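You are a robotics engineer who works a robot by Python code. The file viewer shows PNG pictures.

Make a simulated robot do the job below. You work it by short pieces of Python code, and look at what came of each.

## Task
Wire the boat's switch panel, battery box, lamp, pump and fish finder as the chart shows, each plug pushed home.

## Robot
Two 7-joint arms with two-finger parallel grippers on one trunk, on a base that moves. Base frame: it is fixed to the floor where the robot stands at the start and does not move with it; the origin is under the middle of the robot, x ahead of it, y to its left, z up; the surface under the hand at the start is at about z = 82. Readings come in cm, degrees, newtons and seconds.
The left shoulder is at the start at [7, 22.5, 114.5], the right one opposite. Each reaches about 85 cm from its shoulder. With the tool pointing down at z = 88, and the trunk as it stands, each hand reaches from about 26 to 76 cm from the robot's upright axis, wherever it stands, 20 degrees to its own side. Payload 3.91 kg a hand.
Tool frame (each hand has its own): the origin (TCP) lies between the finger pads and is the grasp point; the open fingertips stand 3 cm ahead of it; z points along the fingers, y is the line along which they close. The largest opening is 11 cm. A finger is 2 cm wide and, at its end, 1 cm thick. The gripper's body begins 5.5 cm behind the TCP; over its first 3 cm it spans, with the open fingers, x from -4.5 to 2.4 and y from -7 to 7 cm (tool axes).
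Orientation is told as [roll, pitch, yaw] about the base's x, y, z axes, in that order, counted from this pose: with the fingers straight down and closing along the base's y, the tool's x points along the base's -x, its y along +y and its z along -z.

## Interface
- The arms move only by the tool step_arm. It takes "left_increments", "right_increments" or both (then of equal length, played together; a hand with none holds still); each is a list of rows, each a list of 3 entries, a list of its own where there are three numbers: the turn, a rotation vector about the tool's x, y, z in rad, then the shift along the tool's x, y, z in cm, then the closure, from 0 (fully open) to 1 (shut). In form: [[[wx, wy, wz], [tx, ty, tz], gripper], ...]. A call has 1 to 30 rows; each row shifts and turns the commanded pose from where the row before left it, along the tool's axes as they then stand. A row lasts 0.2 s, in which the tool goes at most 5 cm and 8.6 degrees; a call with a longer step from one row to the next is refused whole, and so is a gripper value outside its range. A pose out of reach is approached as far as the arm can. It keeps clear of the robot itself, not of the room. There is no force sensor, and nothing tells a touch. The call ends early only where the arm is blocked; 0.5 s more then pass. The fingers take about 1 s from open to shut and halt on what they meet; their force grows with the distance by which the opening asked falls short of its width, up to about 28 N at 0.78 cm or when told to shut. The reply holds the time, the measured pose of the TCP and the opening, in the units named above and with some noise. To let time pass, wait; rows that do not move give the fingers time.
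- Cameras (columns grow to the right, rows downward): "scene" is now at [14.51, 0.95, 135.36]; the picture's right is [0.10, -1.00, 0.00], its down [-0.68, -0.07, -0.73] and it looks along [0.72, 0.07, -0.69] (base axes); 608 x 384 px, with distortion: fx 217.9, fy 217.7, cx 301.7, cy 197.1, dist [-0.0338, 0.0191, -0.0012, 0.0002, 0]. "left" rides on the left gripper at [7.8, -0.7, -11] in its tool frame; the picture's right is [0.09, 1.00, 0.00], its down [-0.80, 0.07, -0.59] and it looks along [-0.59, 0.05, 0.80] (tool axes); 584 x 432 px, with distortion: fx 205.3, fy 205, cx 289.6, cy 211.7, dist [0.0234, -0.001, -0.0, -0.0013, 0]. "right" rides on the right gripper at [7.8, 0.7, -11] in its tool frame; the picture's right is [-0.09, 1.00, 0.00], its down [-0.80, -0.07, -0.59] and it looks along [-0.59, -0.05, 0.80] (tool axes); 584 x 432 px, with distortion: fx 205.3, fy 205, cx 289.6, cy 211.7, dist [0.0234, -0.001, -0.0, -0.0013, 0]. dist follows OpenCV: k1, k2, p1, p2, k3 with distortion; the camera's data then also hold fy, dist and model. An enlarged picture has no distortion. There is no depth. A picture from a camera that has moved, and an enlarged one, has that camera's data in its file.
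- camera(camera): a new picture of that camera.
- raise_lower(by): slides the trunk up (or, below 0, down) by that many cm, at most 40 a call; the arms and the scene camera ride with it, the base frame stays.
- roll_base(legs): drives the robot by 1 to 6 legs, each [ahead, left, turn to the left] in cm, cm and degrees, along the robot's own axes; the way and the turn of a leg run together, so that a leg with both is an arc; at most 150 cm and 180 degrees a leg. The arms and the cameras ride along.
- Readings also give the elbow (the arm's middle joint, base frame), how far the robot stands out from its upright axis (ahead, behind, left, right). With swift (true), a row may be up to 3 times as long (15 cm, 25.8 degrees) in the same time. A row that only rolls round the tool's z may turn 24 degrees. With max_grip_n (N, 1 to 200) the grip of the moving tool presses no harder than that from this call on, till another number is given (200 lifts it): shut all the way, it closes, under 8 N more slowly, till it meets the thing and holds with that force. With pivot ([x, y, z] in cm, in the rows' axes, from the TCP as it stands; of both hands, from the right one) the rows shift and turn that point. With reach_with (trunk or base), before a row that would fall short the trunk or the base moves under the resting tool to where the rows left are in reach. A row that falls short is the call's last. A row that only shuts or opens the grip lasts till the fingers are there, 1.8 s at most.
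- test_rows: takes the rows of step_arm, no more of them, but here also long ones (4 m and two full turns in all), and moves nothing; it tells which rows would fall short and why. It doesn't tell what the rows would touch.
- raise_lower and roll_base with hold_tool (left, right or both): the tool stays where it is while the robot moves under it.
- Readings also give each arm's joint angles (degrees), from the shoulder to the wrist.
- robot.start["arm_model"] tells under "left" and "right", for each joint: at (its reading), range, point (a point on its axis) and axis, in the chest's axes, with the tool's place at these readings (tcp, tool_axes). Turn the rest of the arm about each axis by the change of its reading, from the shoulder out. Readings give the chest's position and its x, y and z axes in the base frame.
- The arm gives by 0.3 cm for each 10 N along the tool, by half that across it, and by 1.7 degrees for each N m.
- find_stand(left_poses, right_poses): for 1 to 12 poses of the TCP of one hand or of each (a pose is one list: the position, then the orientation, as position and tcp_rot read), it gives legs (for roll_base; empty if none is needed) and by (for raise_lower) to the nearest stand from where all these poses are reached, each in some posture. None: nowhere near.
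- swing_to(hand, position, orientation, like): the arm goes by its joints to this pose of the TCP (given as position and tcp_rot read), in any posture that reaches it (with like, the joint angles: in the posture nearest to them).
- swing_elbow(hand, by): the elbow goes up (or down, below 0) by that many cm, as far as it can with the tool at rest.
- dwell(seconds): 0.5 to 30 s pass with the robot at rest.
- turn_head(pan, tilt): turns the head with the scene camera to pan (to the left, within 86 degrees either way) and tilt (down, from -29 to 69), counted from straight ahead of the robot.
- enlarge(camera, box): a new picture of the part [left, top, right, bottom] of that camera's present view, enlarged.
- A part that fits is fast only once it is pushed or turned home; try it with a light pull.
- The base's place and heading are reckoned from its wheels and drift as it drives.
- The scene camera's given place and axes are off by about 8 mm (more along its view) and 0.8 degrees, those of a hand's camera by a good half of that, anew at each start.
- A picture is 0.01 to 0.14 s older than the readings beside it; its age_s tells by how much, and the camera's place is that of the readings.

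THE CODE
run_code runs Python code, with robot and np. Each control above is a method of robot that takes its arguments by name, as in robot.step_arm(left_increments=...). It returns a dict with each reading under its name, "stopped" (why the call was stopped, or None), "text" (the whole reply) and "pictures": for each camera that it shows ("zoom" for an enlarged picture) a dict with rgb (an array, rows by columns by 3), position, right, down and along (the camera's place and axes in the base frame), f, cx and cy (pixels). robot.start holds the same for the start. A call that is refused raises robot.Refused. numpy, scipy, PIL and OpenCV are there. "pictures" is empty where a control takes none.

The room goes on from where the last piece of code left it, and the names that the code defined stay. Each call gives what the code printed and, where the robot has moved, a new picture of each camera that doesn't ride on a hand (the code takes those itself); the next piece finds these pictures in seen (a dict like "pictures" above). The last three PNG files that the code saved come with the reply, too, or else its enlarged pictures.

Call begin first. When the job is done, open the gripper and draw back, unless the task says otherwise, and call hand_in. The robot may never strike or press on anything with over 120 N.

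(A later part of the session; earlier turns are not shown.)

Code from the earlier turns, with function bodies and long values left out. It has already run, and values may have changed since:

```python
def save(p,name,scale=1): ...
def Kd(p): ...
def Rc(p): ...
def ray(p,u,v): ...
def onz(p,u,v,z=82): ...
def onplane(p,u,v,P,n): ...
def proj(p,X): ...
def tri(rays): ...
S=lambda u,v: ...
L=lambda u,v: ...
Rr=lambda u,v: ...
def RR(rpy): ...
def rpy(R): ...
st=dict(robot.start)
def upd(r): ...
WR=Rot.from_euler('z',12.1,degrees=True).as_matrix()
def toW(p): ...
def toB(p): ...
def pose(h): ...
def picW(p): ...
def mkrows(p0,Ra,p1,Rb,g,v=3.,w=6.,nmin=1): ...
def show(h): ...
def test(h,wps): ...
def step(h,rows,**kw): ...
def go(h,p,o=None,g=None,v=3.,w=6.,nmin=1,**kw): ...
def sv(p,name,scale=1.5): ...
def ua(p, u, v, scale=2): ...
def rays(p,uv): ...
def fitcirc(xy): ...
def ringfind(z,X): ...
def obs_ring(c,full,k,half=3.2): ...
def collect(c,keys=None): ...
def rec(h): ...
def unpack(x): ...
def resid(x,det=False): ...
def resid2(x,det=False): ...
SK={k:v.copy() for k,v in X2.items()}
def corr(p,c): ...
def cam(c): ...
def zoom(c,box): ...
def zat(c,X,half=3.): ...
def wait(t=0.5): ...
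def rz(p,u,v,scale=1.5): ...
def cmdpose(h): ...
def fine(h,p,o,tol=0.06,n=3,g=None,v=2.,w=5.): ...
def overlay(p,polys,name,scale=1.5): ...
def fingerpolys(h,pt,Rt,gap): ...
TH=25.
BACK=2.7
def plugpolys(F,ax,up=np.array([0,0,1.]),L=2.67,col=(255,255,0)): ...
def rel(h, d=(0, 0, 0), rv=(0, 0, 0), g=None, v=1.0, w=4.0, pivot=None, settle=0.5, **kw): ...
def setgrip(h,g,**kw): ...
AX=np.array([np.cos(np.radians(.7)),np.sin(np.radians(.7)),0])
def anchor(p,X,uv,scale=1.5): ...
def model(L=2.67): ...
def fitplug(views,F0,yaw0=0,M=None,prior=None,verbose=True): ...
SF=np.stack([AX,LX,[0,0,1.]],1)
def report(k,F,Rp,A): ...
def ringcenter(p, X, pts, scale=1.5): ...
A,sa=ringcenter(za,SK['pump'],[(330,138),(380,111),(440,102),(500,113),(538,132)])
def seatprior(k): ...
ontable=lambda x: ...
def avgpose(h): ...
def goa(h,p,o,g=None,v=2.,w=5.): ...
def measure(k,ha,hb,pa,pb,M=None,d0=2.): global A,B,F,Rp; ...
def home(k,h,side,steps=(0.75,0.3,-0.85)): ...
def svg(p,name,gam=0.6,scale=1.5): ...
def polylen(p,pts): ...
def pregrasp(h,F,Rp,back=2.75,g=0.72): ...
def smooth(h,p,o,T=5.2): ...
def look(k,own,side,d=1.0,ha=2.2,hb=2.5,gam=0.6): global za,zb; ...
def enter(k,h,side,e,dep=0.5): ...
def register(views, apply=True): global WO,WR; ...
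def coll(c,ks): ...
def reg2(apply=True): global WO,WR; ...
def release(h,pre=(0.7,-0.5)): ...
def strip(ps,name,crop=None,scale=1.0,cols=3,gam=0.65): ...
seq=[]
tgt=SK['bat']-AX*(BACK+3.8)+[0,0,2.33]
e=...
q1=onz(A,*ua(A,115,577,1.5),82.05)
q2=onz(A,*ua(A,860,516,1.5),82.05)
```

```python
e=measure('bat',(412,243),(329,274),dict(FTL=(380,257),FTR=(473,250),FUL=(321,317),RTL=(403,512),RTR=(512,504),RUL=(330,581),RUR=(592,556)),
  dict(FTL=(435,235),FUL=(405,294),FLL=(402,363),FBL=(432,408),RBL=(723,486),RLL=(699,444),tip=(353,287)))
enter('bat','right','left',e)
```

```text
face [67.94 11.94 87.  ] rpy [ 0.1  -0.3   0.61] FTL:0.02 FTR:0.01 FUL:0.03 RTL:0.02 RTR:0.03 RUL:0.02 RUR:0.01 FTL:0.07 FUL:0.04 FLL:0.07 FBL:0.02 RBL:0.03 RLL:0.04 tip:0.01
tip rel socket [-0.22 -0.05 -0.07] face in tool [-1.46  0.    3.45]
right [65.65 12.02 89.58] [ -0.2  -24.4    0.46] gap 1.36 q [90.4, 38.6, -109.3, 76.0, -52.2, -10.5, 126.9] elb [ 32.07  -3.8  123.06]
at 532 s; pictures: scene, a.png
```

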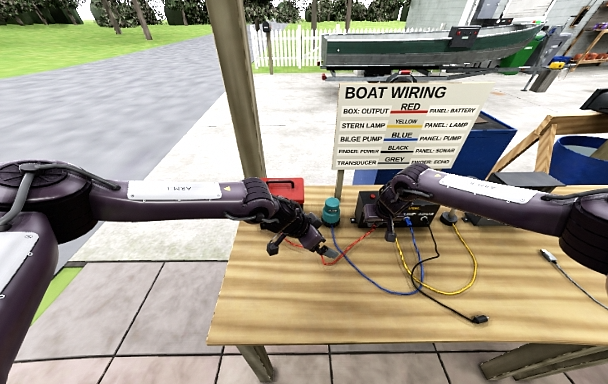

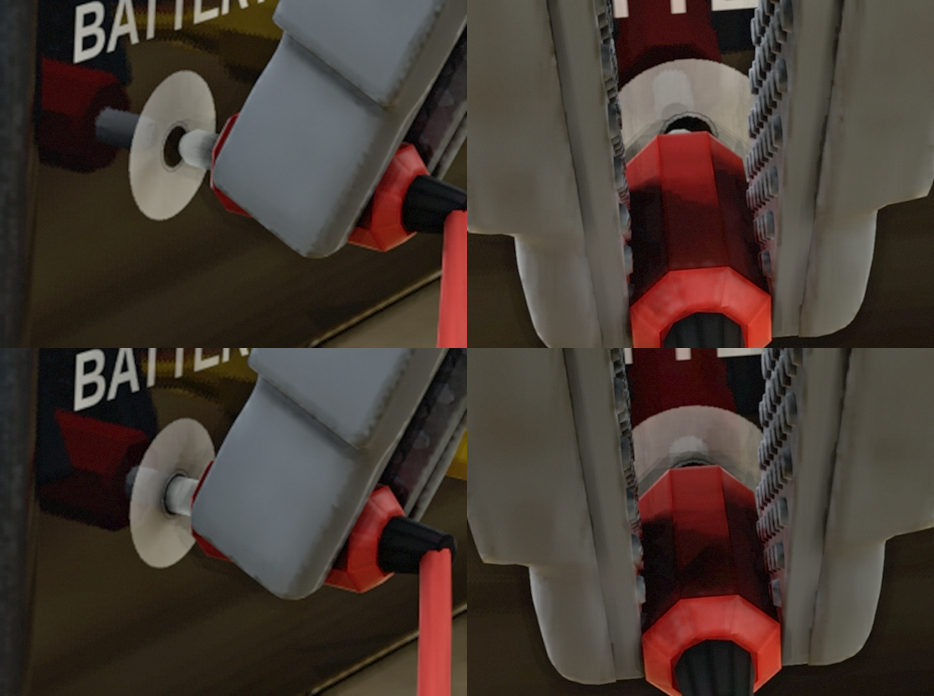

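```python
home('bat','right','left',steps=(0.9,0.35,-0.95))
```

```text
0.9 [66.37 12.03 89.61] [ -0.3  -24.     0.66]
0.35 [66.4  12.03 89.63] [ -0.3  -23.5    0.76]
-0.95 [66.36 11.94 89.39] [ -0.2  -25.1    0.36]
at 538 s; pictures: scene, a.png
```

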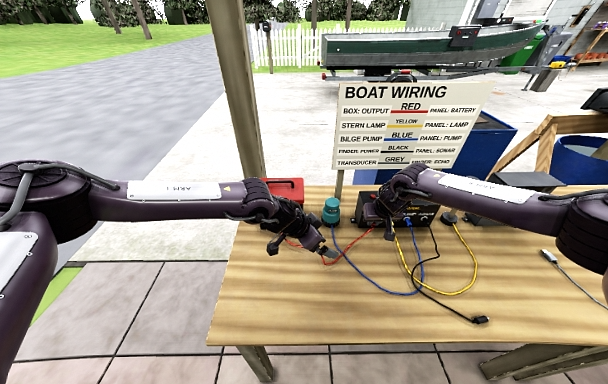

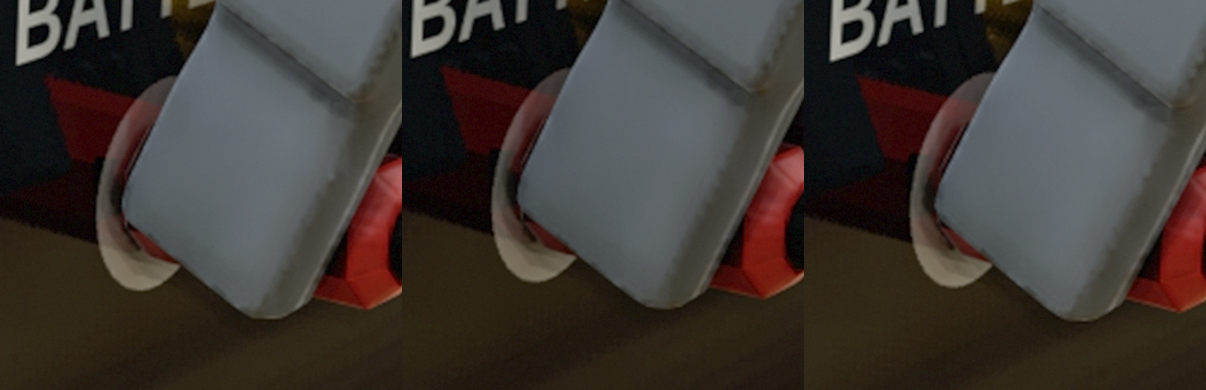

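```python
def release(h,pre=(0.7,-0.5),out=(-1.2,0,4.5)):
    for d in pre: rel(h,SF@[d,0,0],v=0.2,settle=0)
    wait(); setgrip(h,0.72)
    rel(h,out,v=1)
release('right')
go('right',(54,6,103),(0,-25,10)); wait()
zb=zat('left',(SK['bat']+SK['lamp'])/2-AX*1.5,half=3.2); sv(zb,'b.png')
go('left',(50,42,104),(0,-30,-45)); go('left',(48,52,108),(0,-25,-30))
go('right',(46,10,108),(0,-25,20))
```

```text
right gap 3.06
  off by [-0.    0.33 -0.36] 0.4
clock: 546.0
left_position: [62.85, 28.76, 94.12]
left_tcp_rot: [-0.1, -38.0, -49.7]
left_finger_gap: 10.99
left_joint angles: [94.2, 25.6, -113.2, 94.0, -30.5, -1.7, 95.8]
left_elbow: [34.98, 61.5, 1
  off by [-0.35  0.15  0.4 ] 0.4
clock: 549.7
left_position: [51.21, 47.08, 108.35]
left_tcp_rot: [0.3, -24.8, -17.9]
left_finger_gap: 10.99
left_joint angles: [119.1, 56.5, -104.3, 123.4, -69.8, 3.4, 128.4]
left_elbow: [20.65, 71.63
at 551 s; pictures: scene, b.png
```

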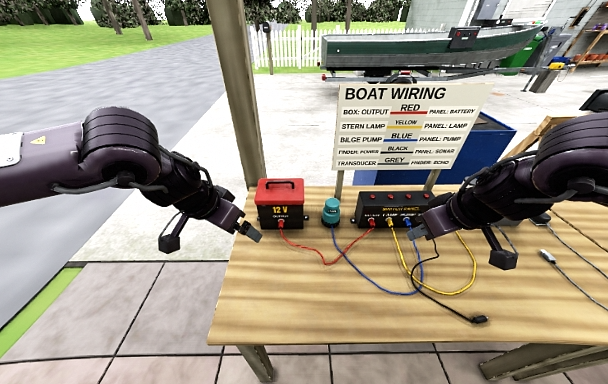

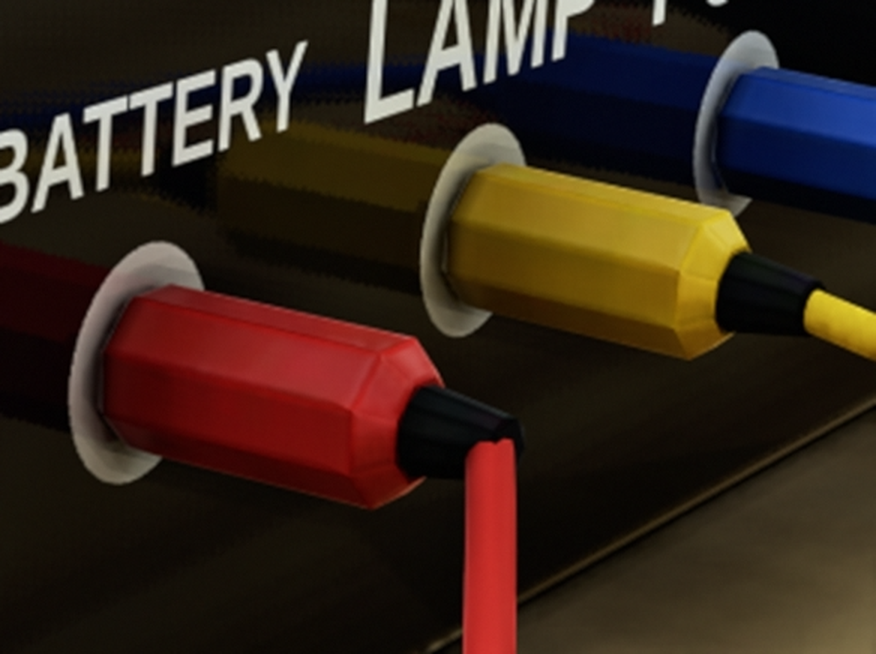

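```python
r=upd(robot.roll_base(legs=[[-1,-70,0]])); print(r['stopped'],st['robot x, y, heading'],toW([*st['robot x, y, heading'][:2],0]),np.degrees(np.arctan2(WR[1,0],WR[0,0])))
go('right',(52,-50,97),(0,-32,28),g=0); wait(); coll('right',['power','echo'])
go('left',(52,-22,97),(0,-32,-28)); wait(); coll('left',['power','echo'])
go('left',(46,-8,100),(0,-25,-60))
go('right',(55,-37,94),(0,-32,0)); wait(); coll('right',['power','echo'])
reg2()
sv(cam('right'),'a.png')
```

```text
None [22.96, -50.51, 13.1] [ -0.8  -37.15   0.05] 12.337174217922199
right power [ 69.69 -31.37  87.05] 1.158
right echo [ 69.79 -40.22  87.11] 1.15
left power [ 69.69 -31.32  87.2 ] 1.138
left echo [ 69.79 -40.    87.24] 1.128
  off by [ 0.02 -0.4   0.2 ] 0.4
clock: 562.8
left_position: [62.55, -12.42, 100.15]
left_tcp_rot: [0.2, -25.3, -47.5]
left_finger_gap: 10.99
left_joint angles: [114.7, 76.9, -115.0, 113.4, -63.3, 14.5, 68.8]
left_elbow: [26.62, 2.91
right power [ 69.69 -31.55  87.14] 1.146
right echo [ 69.79 -40.32  87.2 ] 1.137
[0.13 0.4  0.49 0.08] [-0.96  0.62 -0.79 -0.87  0.29 -0.48 -0.49 -0.48  0.3  -0.71 -0.6   0.74  1.07 -0.2  -0.15  1.05 -0.57  0.23  0.49  0.78]
at 565 s; pictures: scene, a.png
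```

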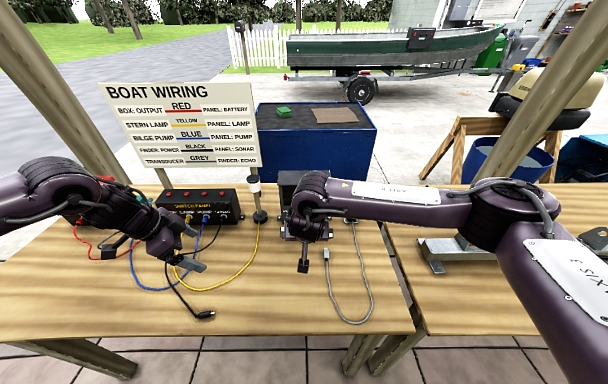

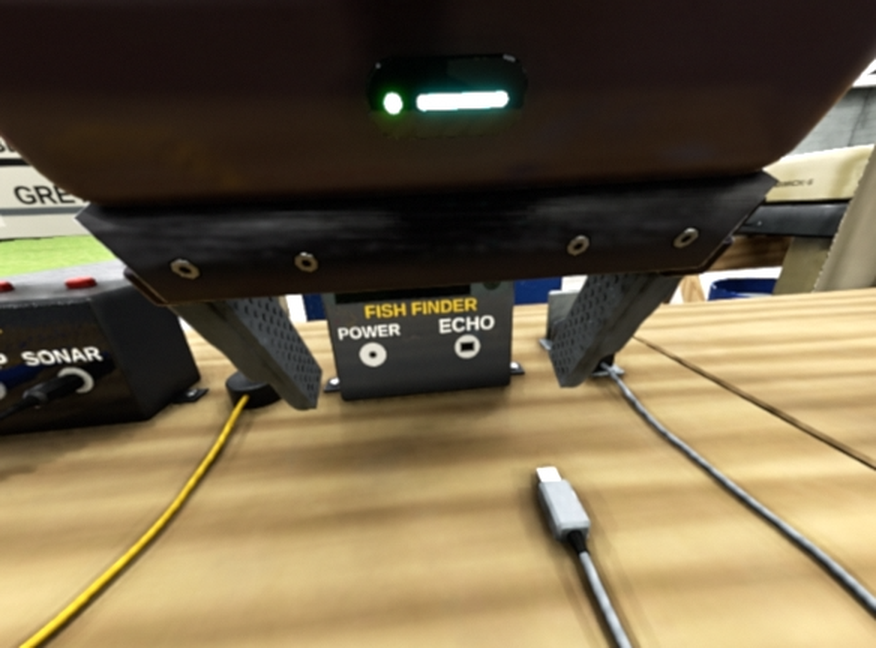

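```python
go('right',(54,-48,99),(0,-35,40)); go('right',(58,-56,103),(0,-52,72)); wait(); show('right')
zc=zat('right',(68,-36,95),half=13); svg(zc,'a.png',0.7)
s_=cam('scene'); Xp=onz(s_,205,314,82.8); print(Xp)
go('left',(Xp[0]-0.5,Xp[1]+3.5,92),(0,-25,-80),g=0.72); wait(); show('left')
a=cam('left'); sv(a,'b.png')
```

```text
right [ 57.96 -56.35 102.92] [  0.1  -52.1   71.68] gap 10.97 q [88.5, 62.1, -94.1, 90.4, -41.7, 32.0, 59.4] elb [ 22.44 -84.88 123.13]
[ 38.01 -10.39  82.8 ]
  off by [ 0.05 -0.02 -0.57] 0.3
clock: 570.8
left_position: [53.83, -12.67, 91.46]
left_tcp_rot: [0.2, -24.9, -67.5]
left_finger_gap: 3.1
left_joint angles: [104.1, 86.6, -120.1, 117.8, -59.2, 12.3, 40.3]
left_elbow: [21.64, 3.23, 1
left [37.55 -6.91 91.46] [  0.2  -24.9  -80.32] gap 3.1 q [104.2, 86.6, -120.1, 117.8, -59.2, 12.3, 40.4] elb [  9.7   15.74 123.43]
at 571 s; pictures: scene, a.png, b.png
```

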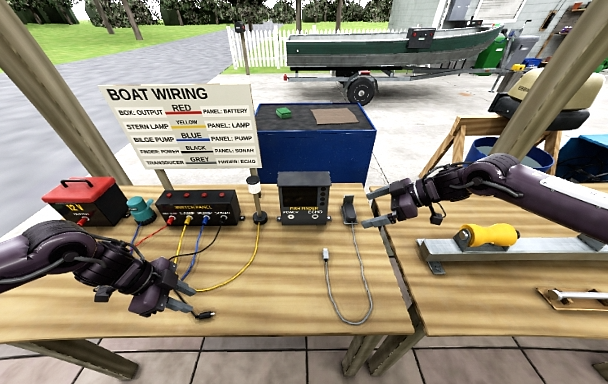

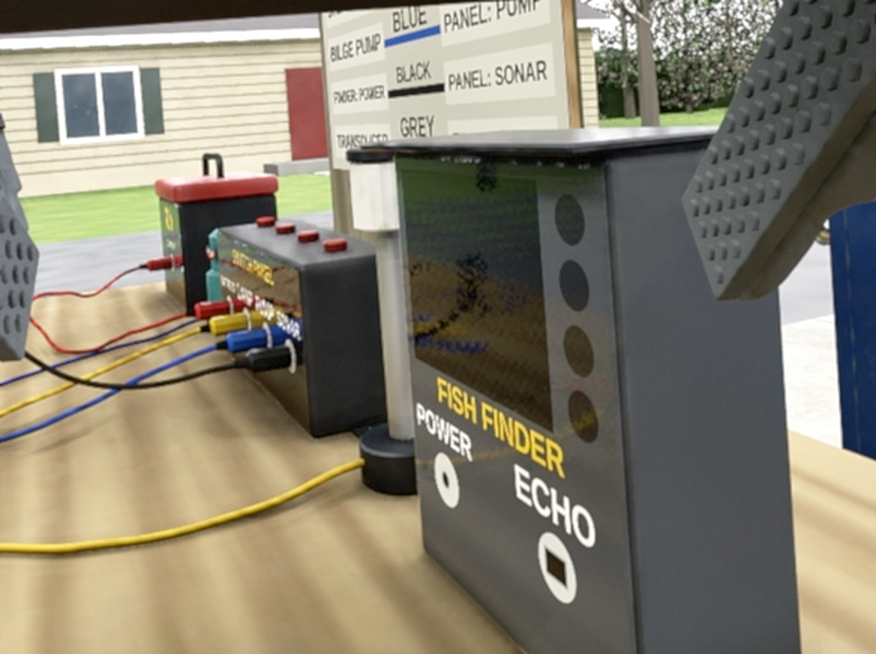

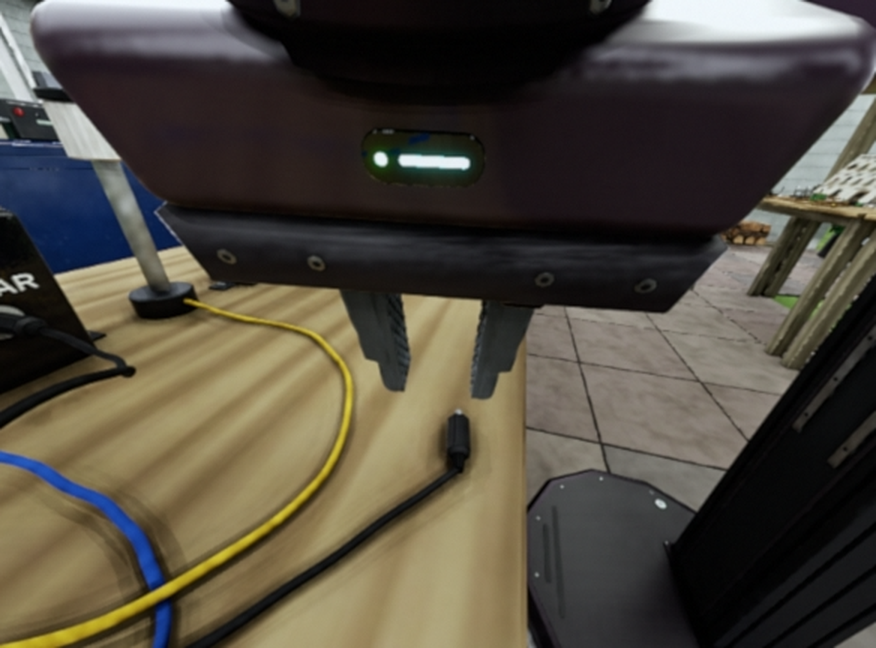

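```python
c1=onplane(zc,*ua(zc,607,163,1.5),SK['echo'],AX); c0=onplane(zc,*ua(zc,397,155,1.5),SK['echo'],AX); print(c0,c1)
for dy in (0,-.3,-.6): print('visor',onplane(zc,*ua(zc,573,152,1.5),c1+[0,dy,0],[0,1,0]))
Xp=onz(a,*ua(a,458,438,1.5),82.8)
za=zat('left',Xp,half=3.4); svg(za,'b.png')
```

```text
[ 69.65 -28.98 101.61] [ 69.85 -45.23 101.66]
visor [ 68.66 -45.23 102.1 ]
visor [ 68.46 -45.53 102.12]
visor [ 68.26 -45.83 102.14]
at 571 s; pictures: b.png
```

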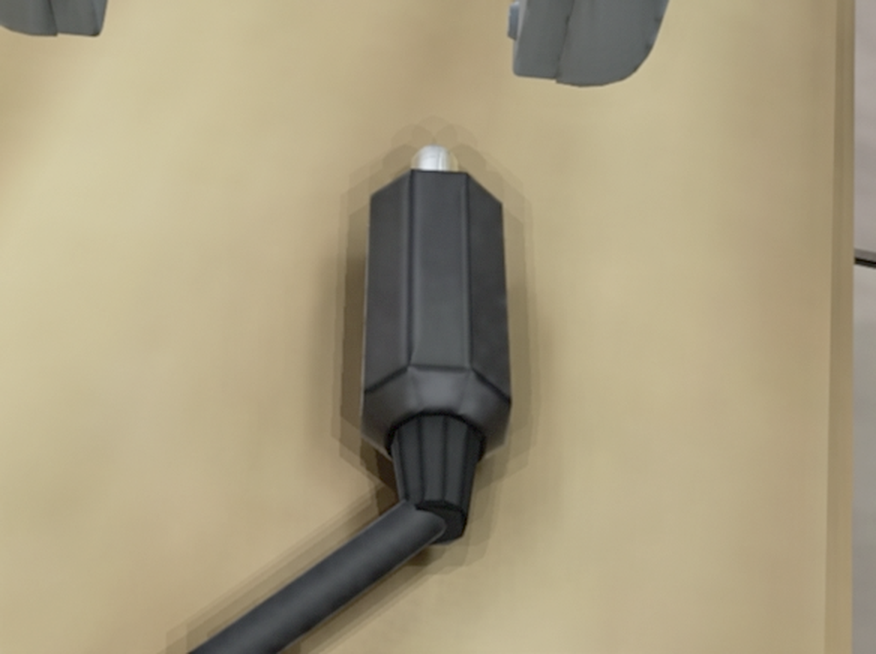

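```python
F,Rp=fitplug([(za,dict(FTL=(411,170),FTR=(467,172),FUL=(371,198),FUR=(502,204),RTL=(408,367),RTR=(472,370),RUL=(364,394),RUR=(511,402)))],Xp,-78,prior=ontable)
pregrasp('left',F,Rp,back=2.8)
```

```text
face [ 37.11 -11.41  82.77] rpy [ -0.76   0.03 -77.85] FTL:0.01 FTR:0.01 FUL:0.02 FUR:0.02 RTL:0.01 RTR:0.00 RUL:0.02 RUR:0.03
left at [36.56 -8.55 87.48] [  0.04 -24.85 -77.72] err [0.03 0.12 0.28] gap 3.1 q [98.0, 84.2, -122.9, 118.4, -50.2, 7.2, 43.2]
at [-0.09  0.09  0.04]
at 574 s; pictures: scene, a.png
```

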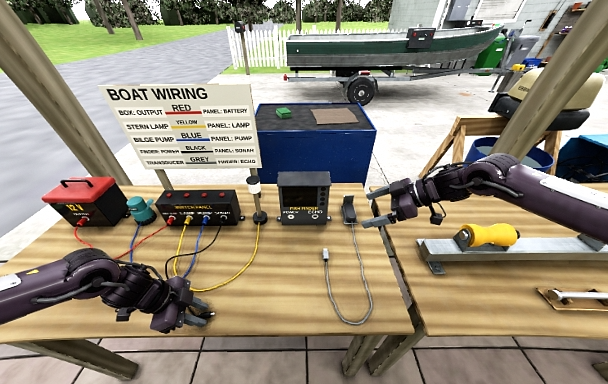

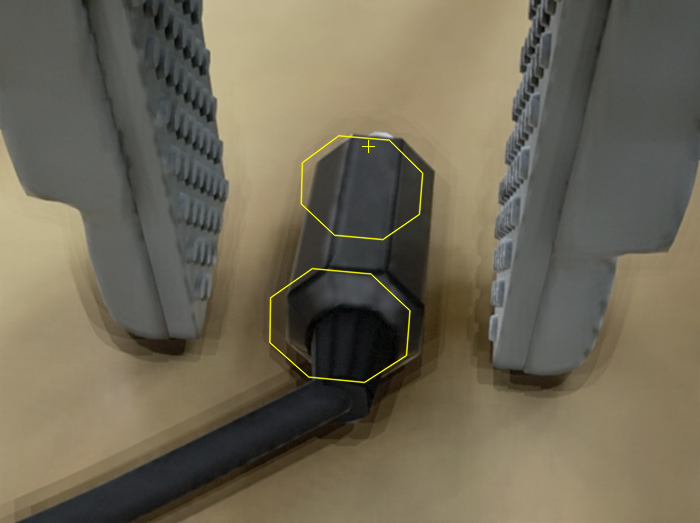

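```python
rel('left',-0.1*Rp[:,1]); setgrip('left',1.0)
rel('left',(0,0,7),v=1.2)
go('right',(54,-54,98),(0,-40,64)); go('right',(56,-51,92),(0,-40,64)); show('right')
go('left',(44,-20,95),(0,-TH,-50),v=1.2); wait()
z0=zoom('scene',[130,190,380,340])
go('left',(54,-29,95),(0,-TH,-15),v=1.2); wait()
z1=zoom('scene',[130,190,380,340])
strip([z0,z1],'a.png',cols=2,gam=1)
```

```text
left gap 1.38
right [ 55.84 -50.88  91.87] [  0.2  -39.9   64.08] gap 10.97 q [80.7, 53.9, -98.3, 94.6, -38.0, 9.7, 67.3] elb [ 25.68 -82.63 120.91]
at 589 s; pictures: scene, a.png
```

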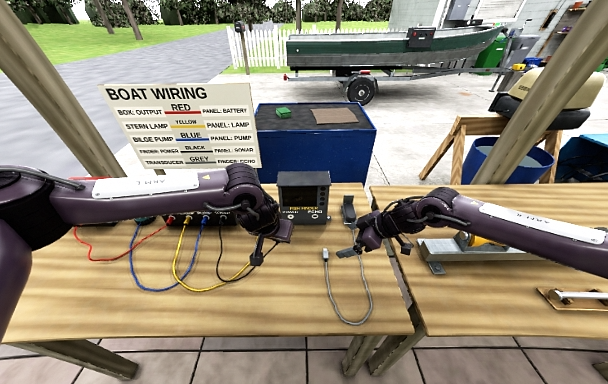

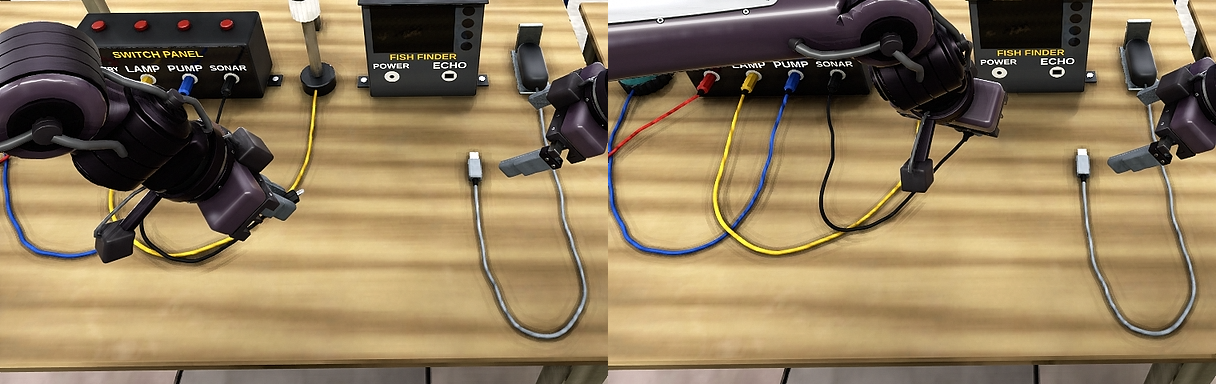

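```python
tgt=SK['power']-AX*(BACK+3.8)+[0,0,2.33]
go('left',tgt+[-3,0,2.5],(0,-TH,.7),v=1.2)
goa('left',tgt,(0,-TH,.7),v=1.0)
look('power','left','right',d=3,ha=2.8,hb=3.5,gam=0.65)
```

```text
left at [ 63.16 -31.85  89.35] [  0.08 -25.1    0.7 ] err [-0.02  0.05  0.02] gap 1.38 q [90.1, 12.9, -107.9, 69.8, -59.7, -15.4, 147.2]
at 594 s; pictures: scene, a.png, b.png
```

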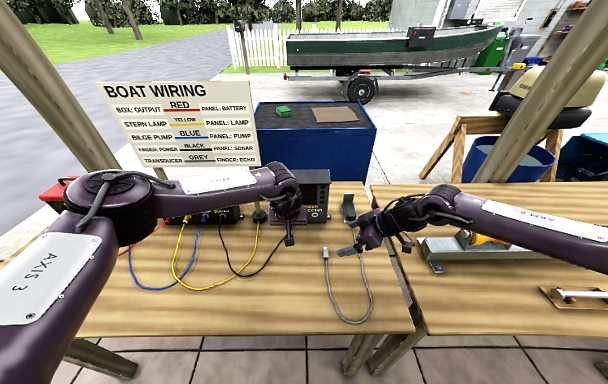

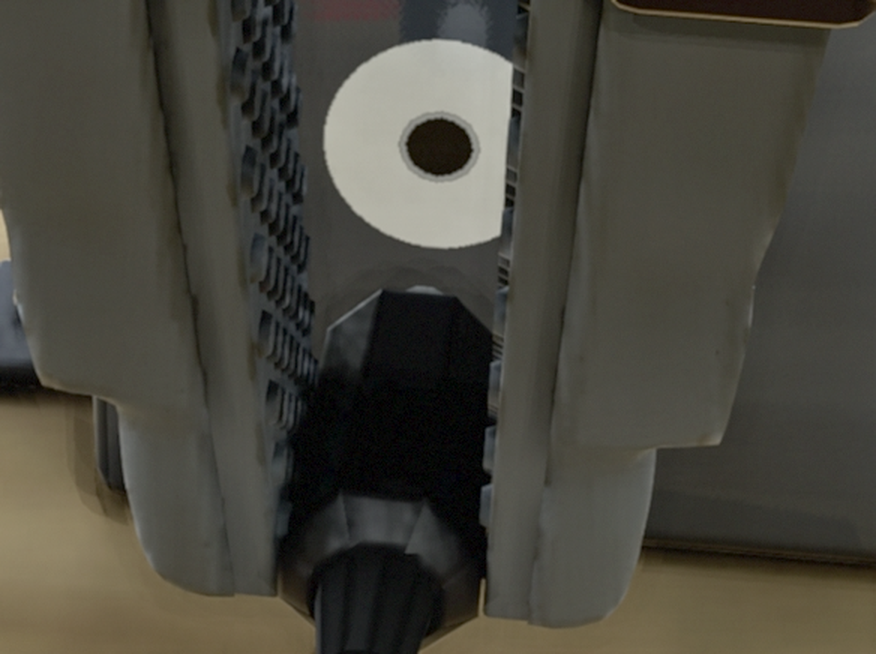

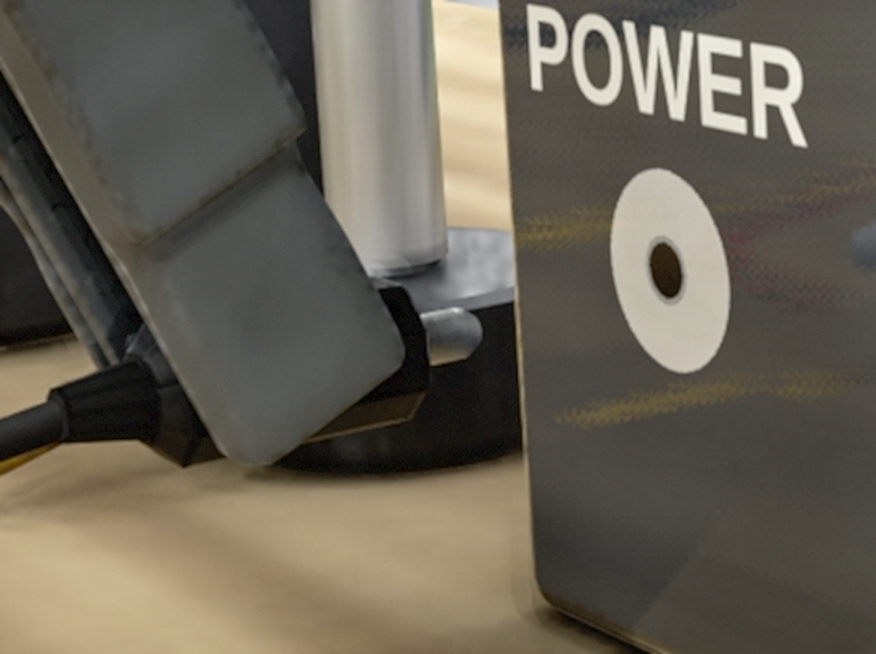

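```python
e=measure('power',(440,146),(666,270),dict(FTL=(382,290),FTR=(457,296),FUL=(328,331),RTL=(341,493),RTR=(425,499)),
  dict(FTR=(402,285),FLR=(429,386),FBR=(412,419),RBR=(185,467),tip=(475,333)))
q1=onz(A,*ua(A,0,392,1.5),82.05); q2=onz(A,*ua(A,645,545,1.5),82.05); q3=onz(A,*ua(A,872,563,1.5),82.05); print(q2,q3,np.degrees(np.arctan2(q3[0]-q2[0],q2[1]-q3[1])))
rel('left',SF@[-e[0]-0.4,-e[1],-e[2]],v=0.6); show('left')
look('power','left','right',gam=0.6)
```

```text
face [ 66.07 -31.96  86.79] rpy [-1.6  -0.5  -0.29] FTL:0.00 FTR:0.01 FUL:0.01 RTL:0.03 RTR:0.02 FTR:0.02 FLR:0.02 FBR:0.02 RBR:0.05 tip:0.03
tip rel socket [-2.62 -0.11 -0.21] face in tool [-1.6  -0.03  3.56]
[ 69.99 -34.35  82.05] [ 70.06 -36.86  82.05] 1.6281529457939565
left [ 65.4  -31.76  89.46] [  0.1  -25.     0.88] gap 1.38 q [89.5, 10.3, -107.8, 62.7, -58.9, -12.8, 143.4] elb [ 36.18 -10.94 121.68]
at 595 s; pictures: scene, a.png, b.png
```

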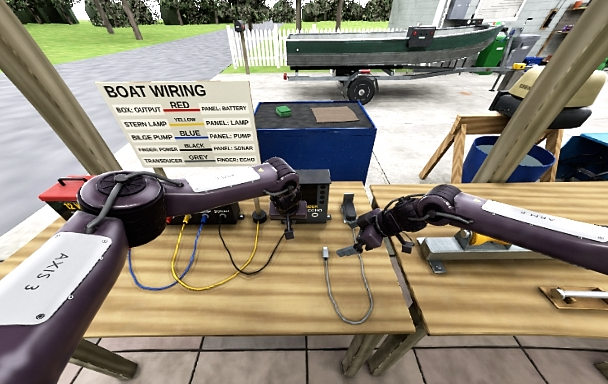

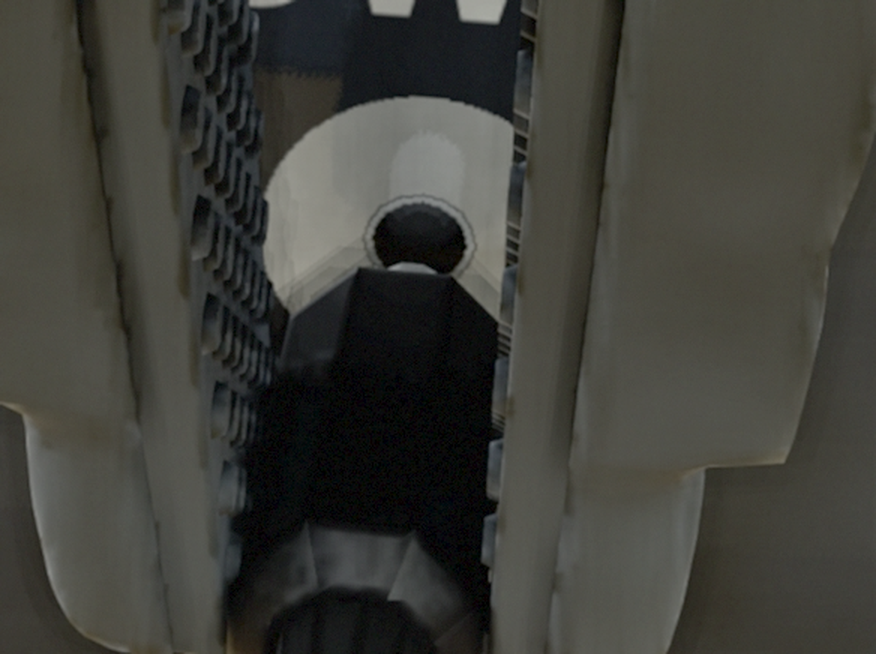

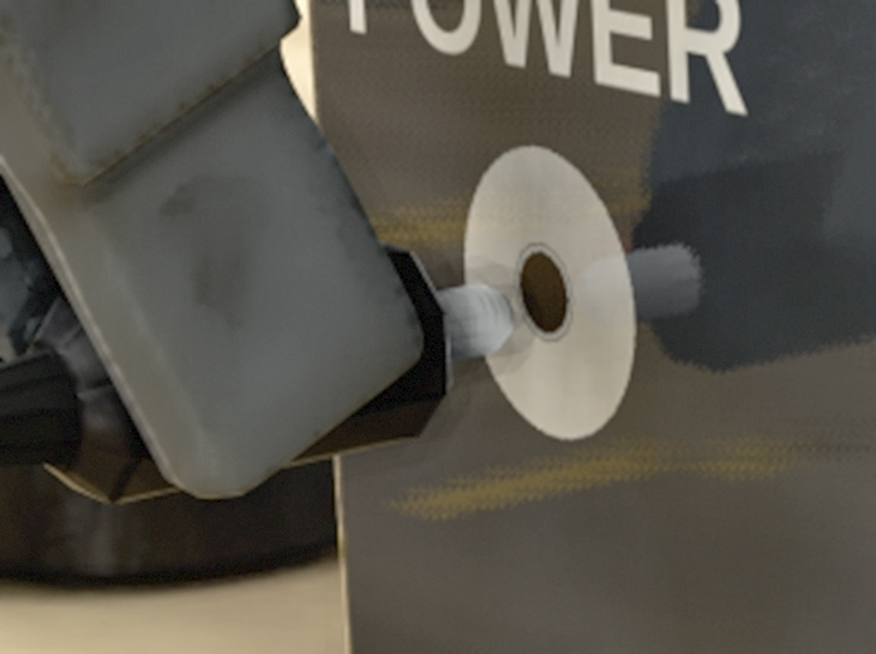

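```python
e=measure('power',(420,240),(545,292),dict(FTL=(360,267),FTR=(454,275),FUL=(291,318),RTL=(306,524),RTR=(416,532)),
  dict(FTR=(410,251),FUR=(441,306),FLR=(448,390),FBR=(419,436),RBR=(112,503),tip=(505,318)))
enter('power','left','right',e)
```

```text
face [ 68.25 -31.86  86.9 ] rpy [-1.68 -0.48 -0.29] FTL:0.00 FTR:0.01 FUL:0.02 RTL:0.02 RTR:0.02 FTR:0.04 FUR:0.04 FLR:0.02 FBR:0.03 RBR:0.03 tip:0.04
tip rel socket [-0.44 -0.04 -0.1 ] face in tool [-1.6  -0.04  3.54]
left [ 66.13 -31.7   89.64] [  0.2  -24.7    0.68] gap 1.38 q [89.2, 8.8, -107.8, 59.1, -58.9, -11.4, 141.7] elb [ 36.56 -11.39 121.46]
at 598 s; pictures: scene, a.png
```

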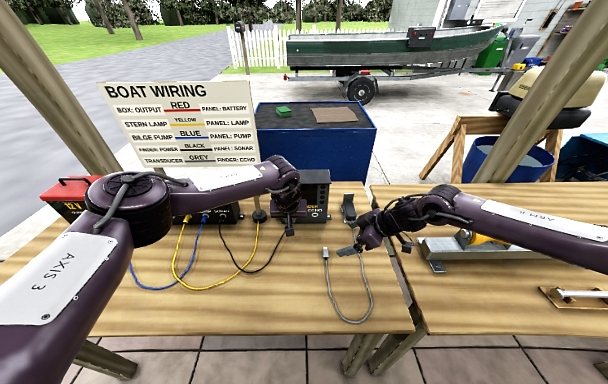

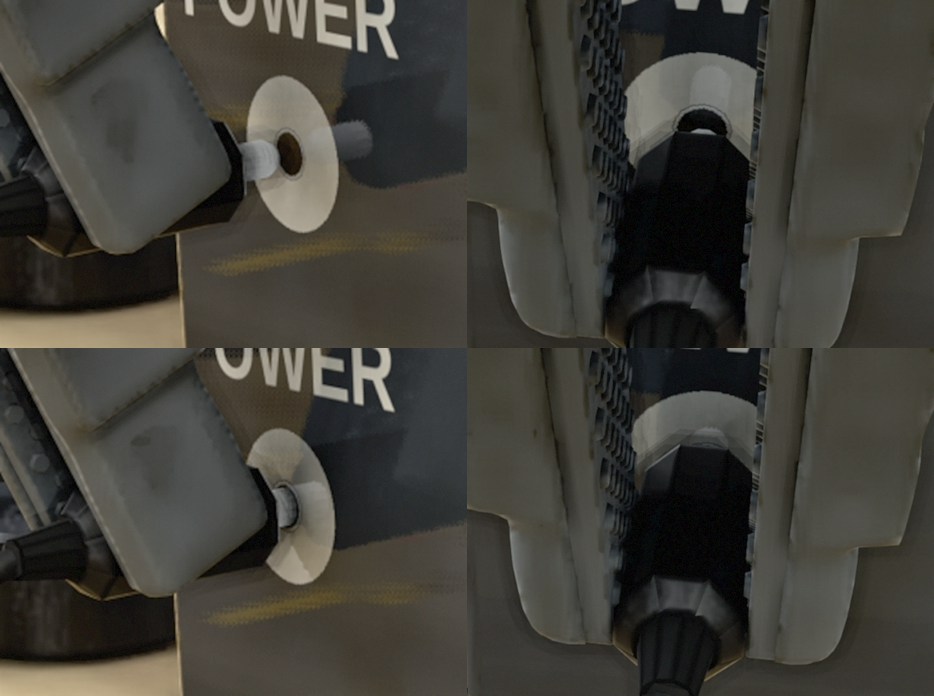

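```python
home('power','left','right',steps=(0.9,0.3,-0.95))
```

```text
0.9 [ 66.74 -31.8   89.68] [  0.2  -24.1    0.48]
0.3 [ 66.75 -31.8   89.69] [  0.3  -23.7    0.48]
-0.95 [ 66.75 -31.81  89.45] [  0.1  -25.1    0.78]
at 604 s; pictures: scene, a.png
```

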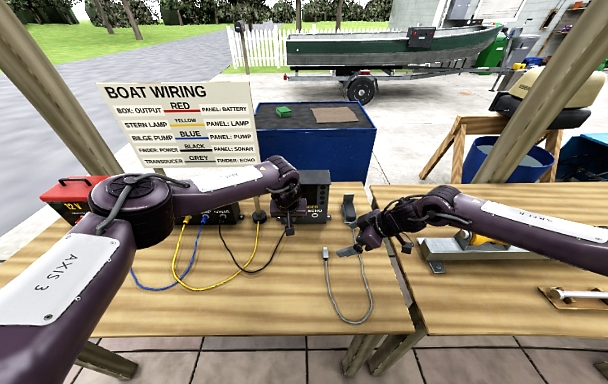

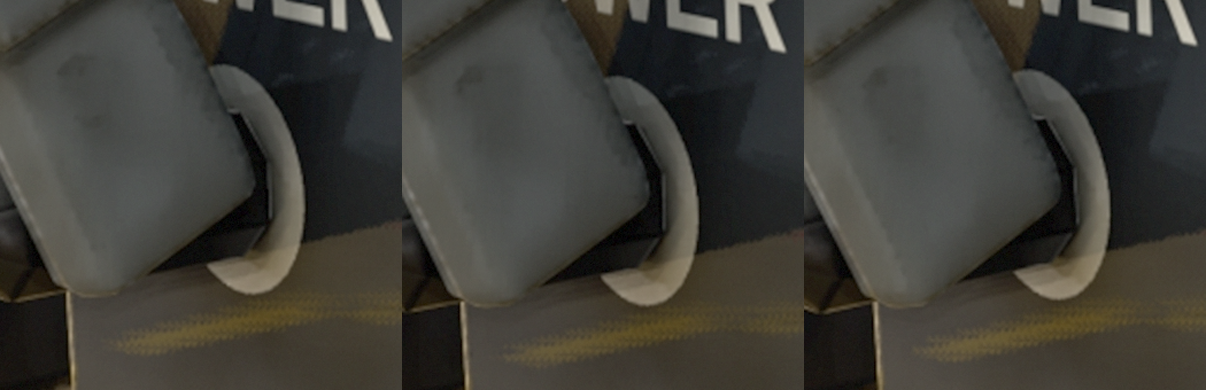

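```python
release('left',out=(-2.2,0,4))
go('left',(56,-26,96),(0,-28,-30),v=1.5); go('left',(54,-26,93),(0,-28,-75),g=0); wait()
z0=zat('right',SK['power']-AX*1.5,half=2.2)
go('right',(54,-47,94),(0,-30,25),g=0.62); go('right',(53.5,-44.5,92),(0,-25,0)); wait(); show('right')
s_=cam('scene')
Xg=np.array([57.3,-44.6,82.6])
za=zat('right',Xg,half=3.6); sv(za,'a.png'); zb=zat('left',Xg,half=3.6); sv(zb,'b.png')
z1=zat('right',SK['echo'],half=1.6)
strip([z0,z1],'c.png',cols=2,gam=0.7)
```

```text
left gap 3.09
right [ 53.28 -44.54  92.21] [  0.   -25.    -0.22] gap 4.17 q [83.5, 28.9, -93.5, 98.1, -74.2, -30.0, 156.3] elb [ 33.87 -71.91 119.87]
at 618 s; pictures: scene, a.png, b.png, c.png
```

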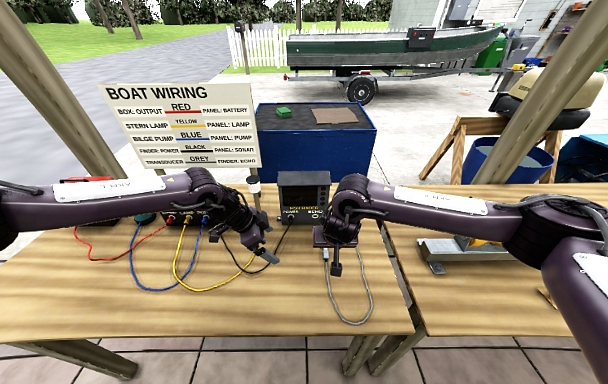

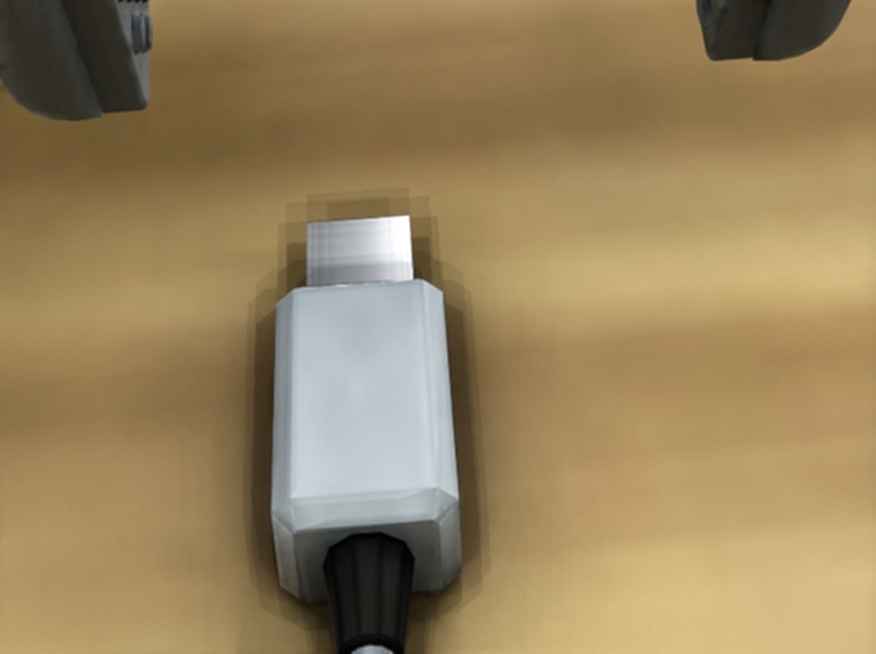

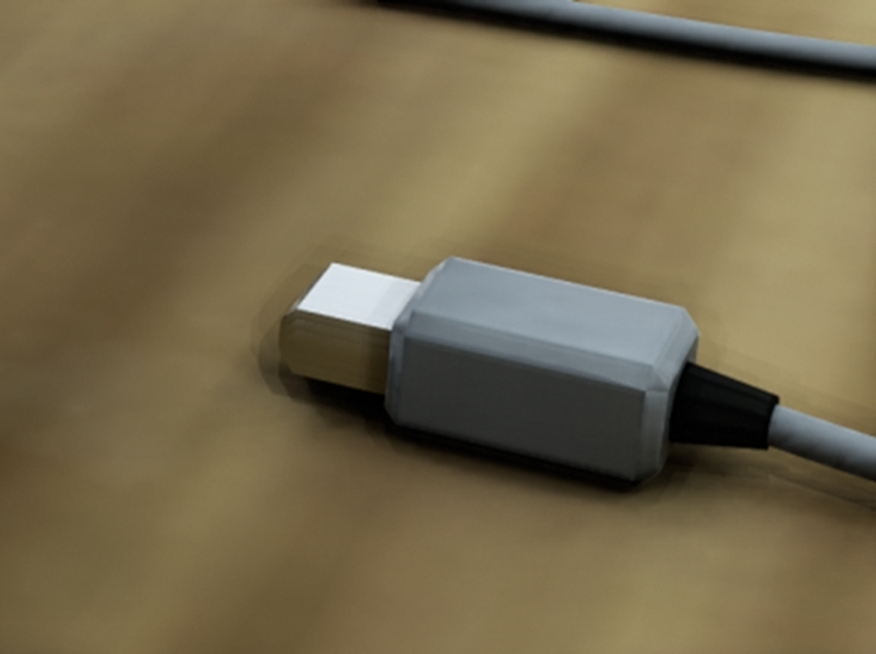

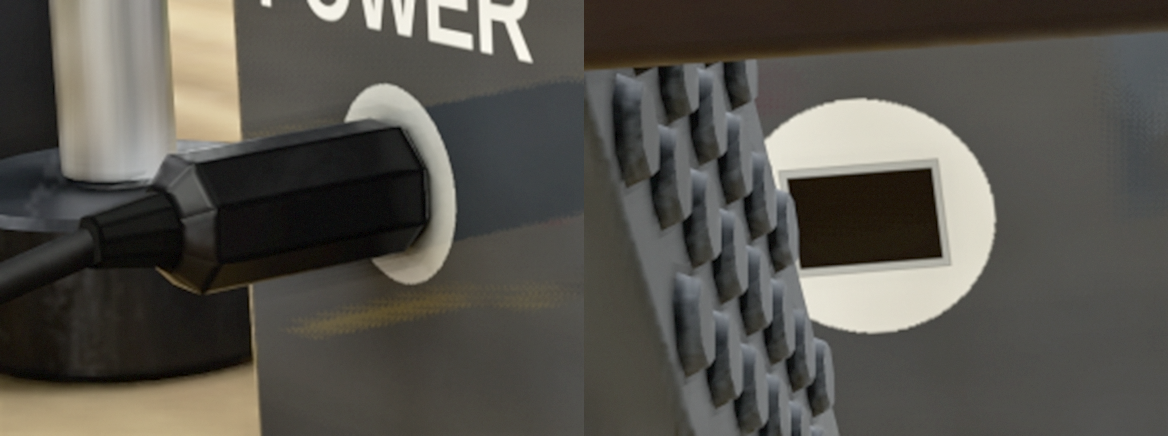

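```python
V={}
for n,A_,B_ in [('tL',(306,223),(299,308)),('tR',(409,215),(332,262)),('FL',(294,289),(418,308)),('FR',(423,280),(451,256)),('RL',(292,498),(652,365)),('RR',(437,487),(683,306)),('RUL',(272,511),(645,391)),('FUL',(277,304),(406,335))]:
    V[n],e=tri([rz(za,*A_),rz(zb,*B_)]); print(n,V[n],e)
ax=(V['FL']+V['FR']+V['tL']+V['tR'])/4-(V['RL']+V['RR'])/2; print('yaw',np.degrees(np.arctan2(ax[1],ax[0])))
for n,uv,P_ in [('tLb',(297,375),V['tL']),('nose1',(281,320),V['tL']+[0,-.15,0]),('nose2',(280,358),V['tL']+[0,-.15,0]),('FLL',(401,421),V['FUL']),('RLL',(638,480),V['RUL']),('front',(388,335),V['FL']+[0,.05,0]),('end',(775,420),(V['RL']+V['RR'])/2)]:
    print(n,onplane(zb,*ua(zb,*uv,1.5),P_,[0,1,0]))
for uv in [(787-584,179),(931-584,168),(942-584,257),(800-584,268),(937-584,159),(950-584,264)]:
    print(SF.T@(onplane(z1,*ua(z1,*uv,1.0),SK['echo'],AX)-SK['echo']))
```

```text
tL [ 58.48 -43.22  83.21] [0.03, 0.03]
tR [ 58.48 -44.4   83.2 ] [0.04, 0.04]
FL [ 57.15 -43.09  83.59] [0.03, 0.03]
FR [ 57.17 -44.48  83.54] [0.04, 0.04]
RL [ 54.62 -43.03  83.54] [0.03, 0.03]
RR [ 54.58 -44.41  83.55] [0.04, 0.04]
RUL [ 54.63 -42.82  83.35] [0.02, 0.02]
FUL [ 57.2  -42.89  83.35] [0.03, 0.03]
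yaw -1.297204119635367
tLb [ 58.47 -43.22  82.42]
nose1 [ 58.74 -43.37  82.96]
nose2 [ 58.72 -43.37  82.49]
FLL [ 57.19 -42.89  82.34]
RLL [ 54.6  -42.82  82.3 ]
front [ 57.45 -43.04  83.24]
end [ 53.4  -43.72  82.84]
[0.   0.73 0.44]
[ 0.   -0.57  0.44]
[-0.   -0.56 -0.45]
[-0.    0.74 -0.45]
[-0.   -0.63  0.53]
[-0.   -0.63 -0.52]
at 618 s; pictures: none, as the robot has not moved
```

```python
MG={k:np.array(v,float) for k,v in dict(tL=(1.03,.59,.40),tR=(1.03,-.59,.40),tLb=(1.03,.59,-.39),FTL=(-.29,.695,.75),FTR=(-.29,-.695,.75),RTL=(-2.85,.695,.75),RTR=(-2.85,-.695,.75),FUL=(-.26,.9,.54),RUL=(-2.83,.9,.54),FUR=(-.26,-.9,.54),RUR=(-2.83,-.9,.54),FLL=(-.26,.9,-.49),RLL=(-2.85,.9,-.49),end=(-4.05,0,0)).items()}
F,Rp=fitplug([(za,dict(tL=(306,223),tR=(409,215),FTL=(294,289),FTR=(423,280),RTL=(292,498),RTR=(437,487),RUL=(272,511),RUR=(458,499),FUR=(442,292))),(zb,dict(tL=(299,308),tR=(332,262),tLb=(297,375),FTL=(418,308),FTR=(451,256),RTL=(652,365),RTR=(683,306),RLL=(638,480),FLL=(401,421)))],np.array([57.45,-43.8,82.8]),M=MG)
pregrasp('right',F,Rp,back=2.95,g=0.68)
```

```text
face [ 57.43 -43.77  82.81] rpy [ 0.83 -0.22 -1.31] tL:0.04 tR:0.02 FTL:0.02 FTR:0.01 RTL:0.02 RTR:0.02 RUL:0.01 RUR:0.03 FUR:0.03 tL:0.03 tR:0.06 tLb:0.01 FTL:0.04 FTR:0.07 RTL:0.05 RTR:0.06 RLL:0.01 FLL:0.02
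right at [ 54.48 -43.53  87.03] [ -0.19 -25.2   -1.34] err [-0.    0.18 -0.17] gap 3.48 q [79.6, 25.2, -97.4, 91.1, -66.9, -32.9, 153.0]
at [ 0.15 -0.13  0.03]
at 621 s; pictures: scene, a.png
```

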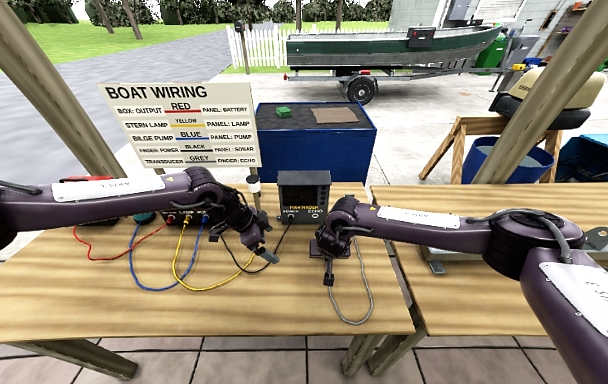

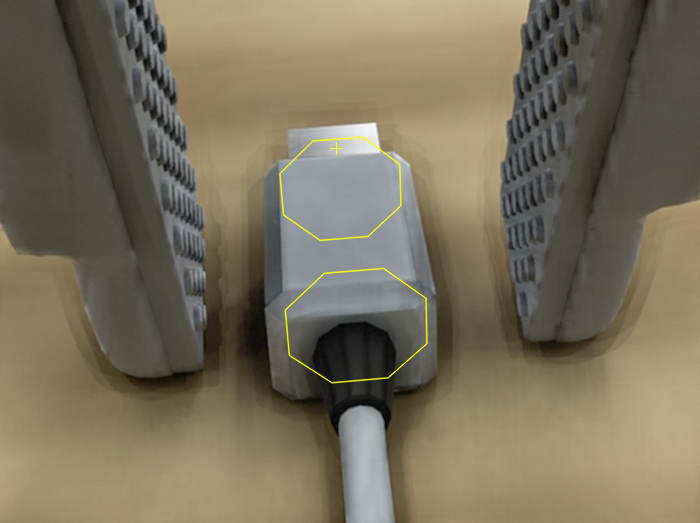

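```python
rel('right',(-0.1,0.14,0)); setgrip('right',1.0)
rel('right',(0,0,5),v=1)
go('left',(55.5,-21.5,93),(0,-39,-64))
tgt=SK['echo']-AX*(2.95+4.0)+[0,0,2.35]
goa('right',tgt,(0,-TH,.7),v=1.0)
look('echo','right','left',d=3,ha=2.8,hb=3.5,gam=0.8)
```

```text
right gap 1.67
  off by [ 0.24 -0.4   0.15] 0.1
clock: 627.7
left_position: [74.88, -23.25, 93.18]
left_tcp_rot: [0.1, -39.0, -51.2]
left_finger_gap: 10.98
left_joint angles: [94.7, 53.0, -114.3, 96.9, -32.0, 13.0, 73.5]
left_elbow: [38.85, 0.03, 1
right at [ 62.78 -40.44  89.34] [  0.5  -24.89   0.66] err [-0.06  0.28  0.  ] gap 1.67 q [82.6, 14.3, -96.6, 68.6, -63.2, -23.3, 140.0]
at 631 s; pictures: scene, a.png, b.png
```

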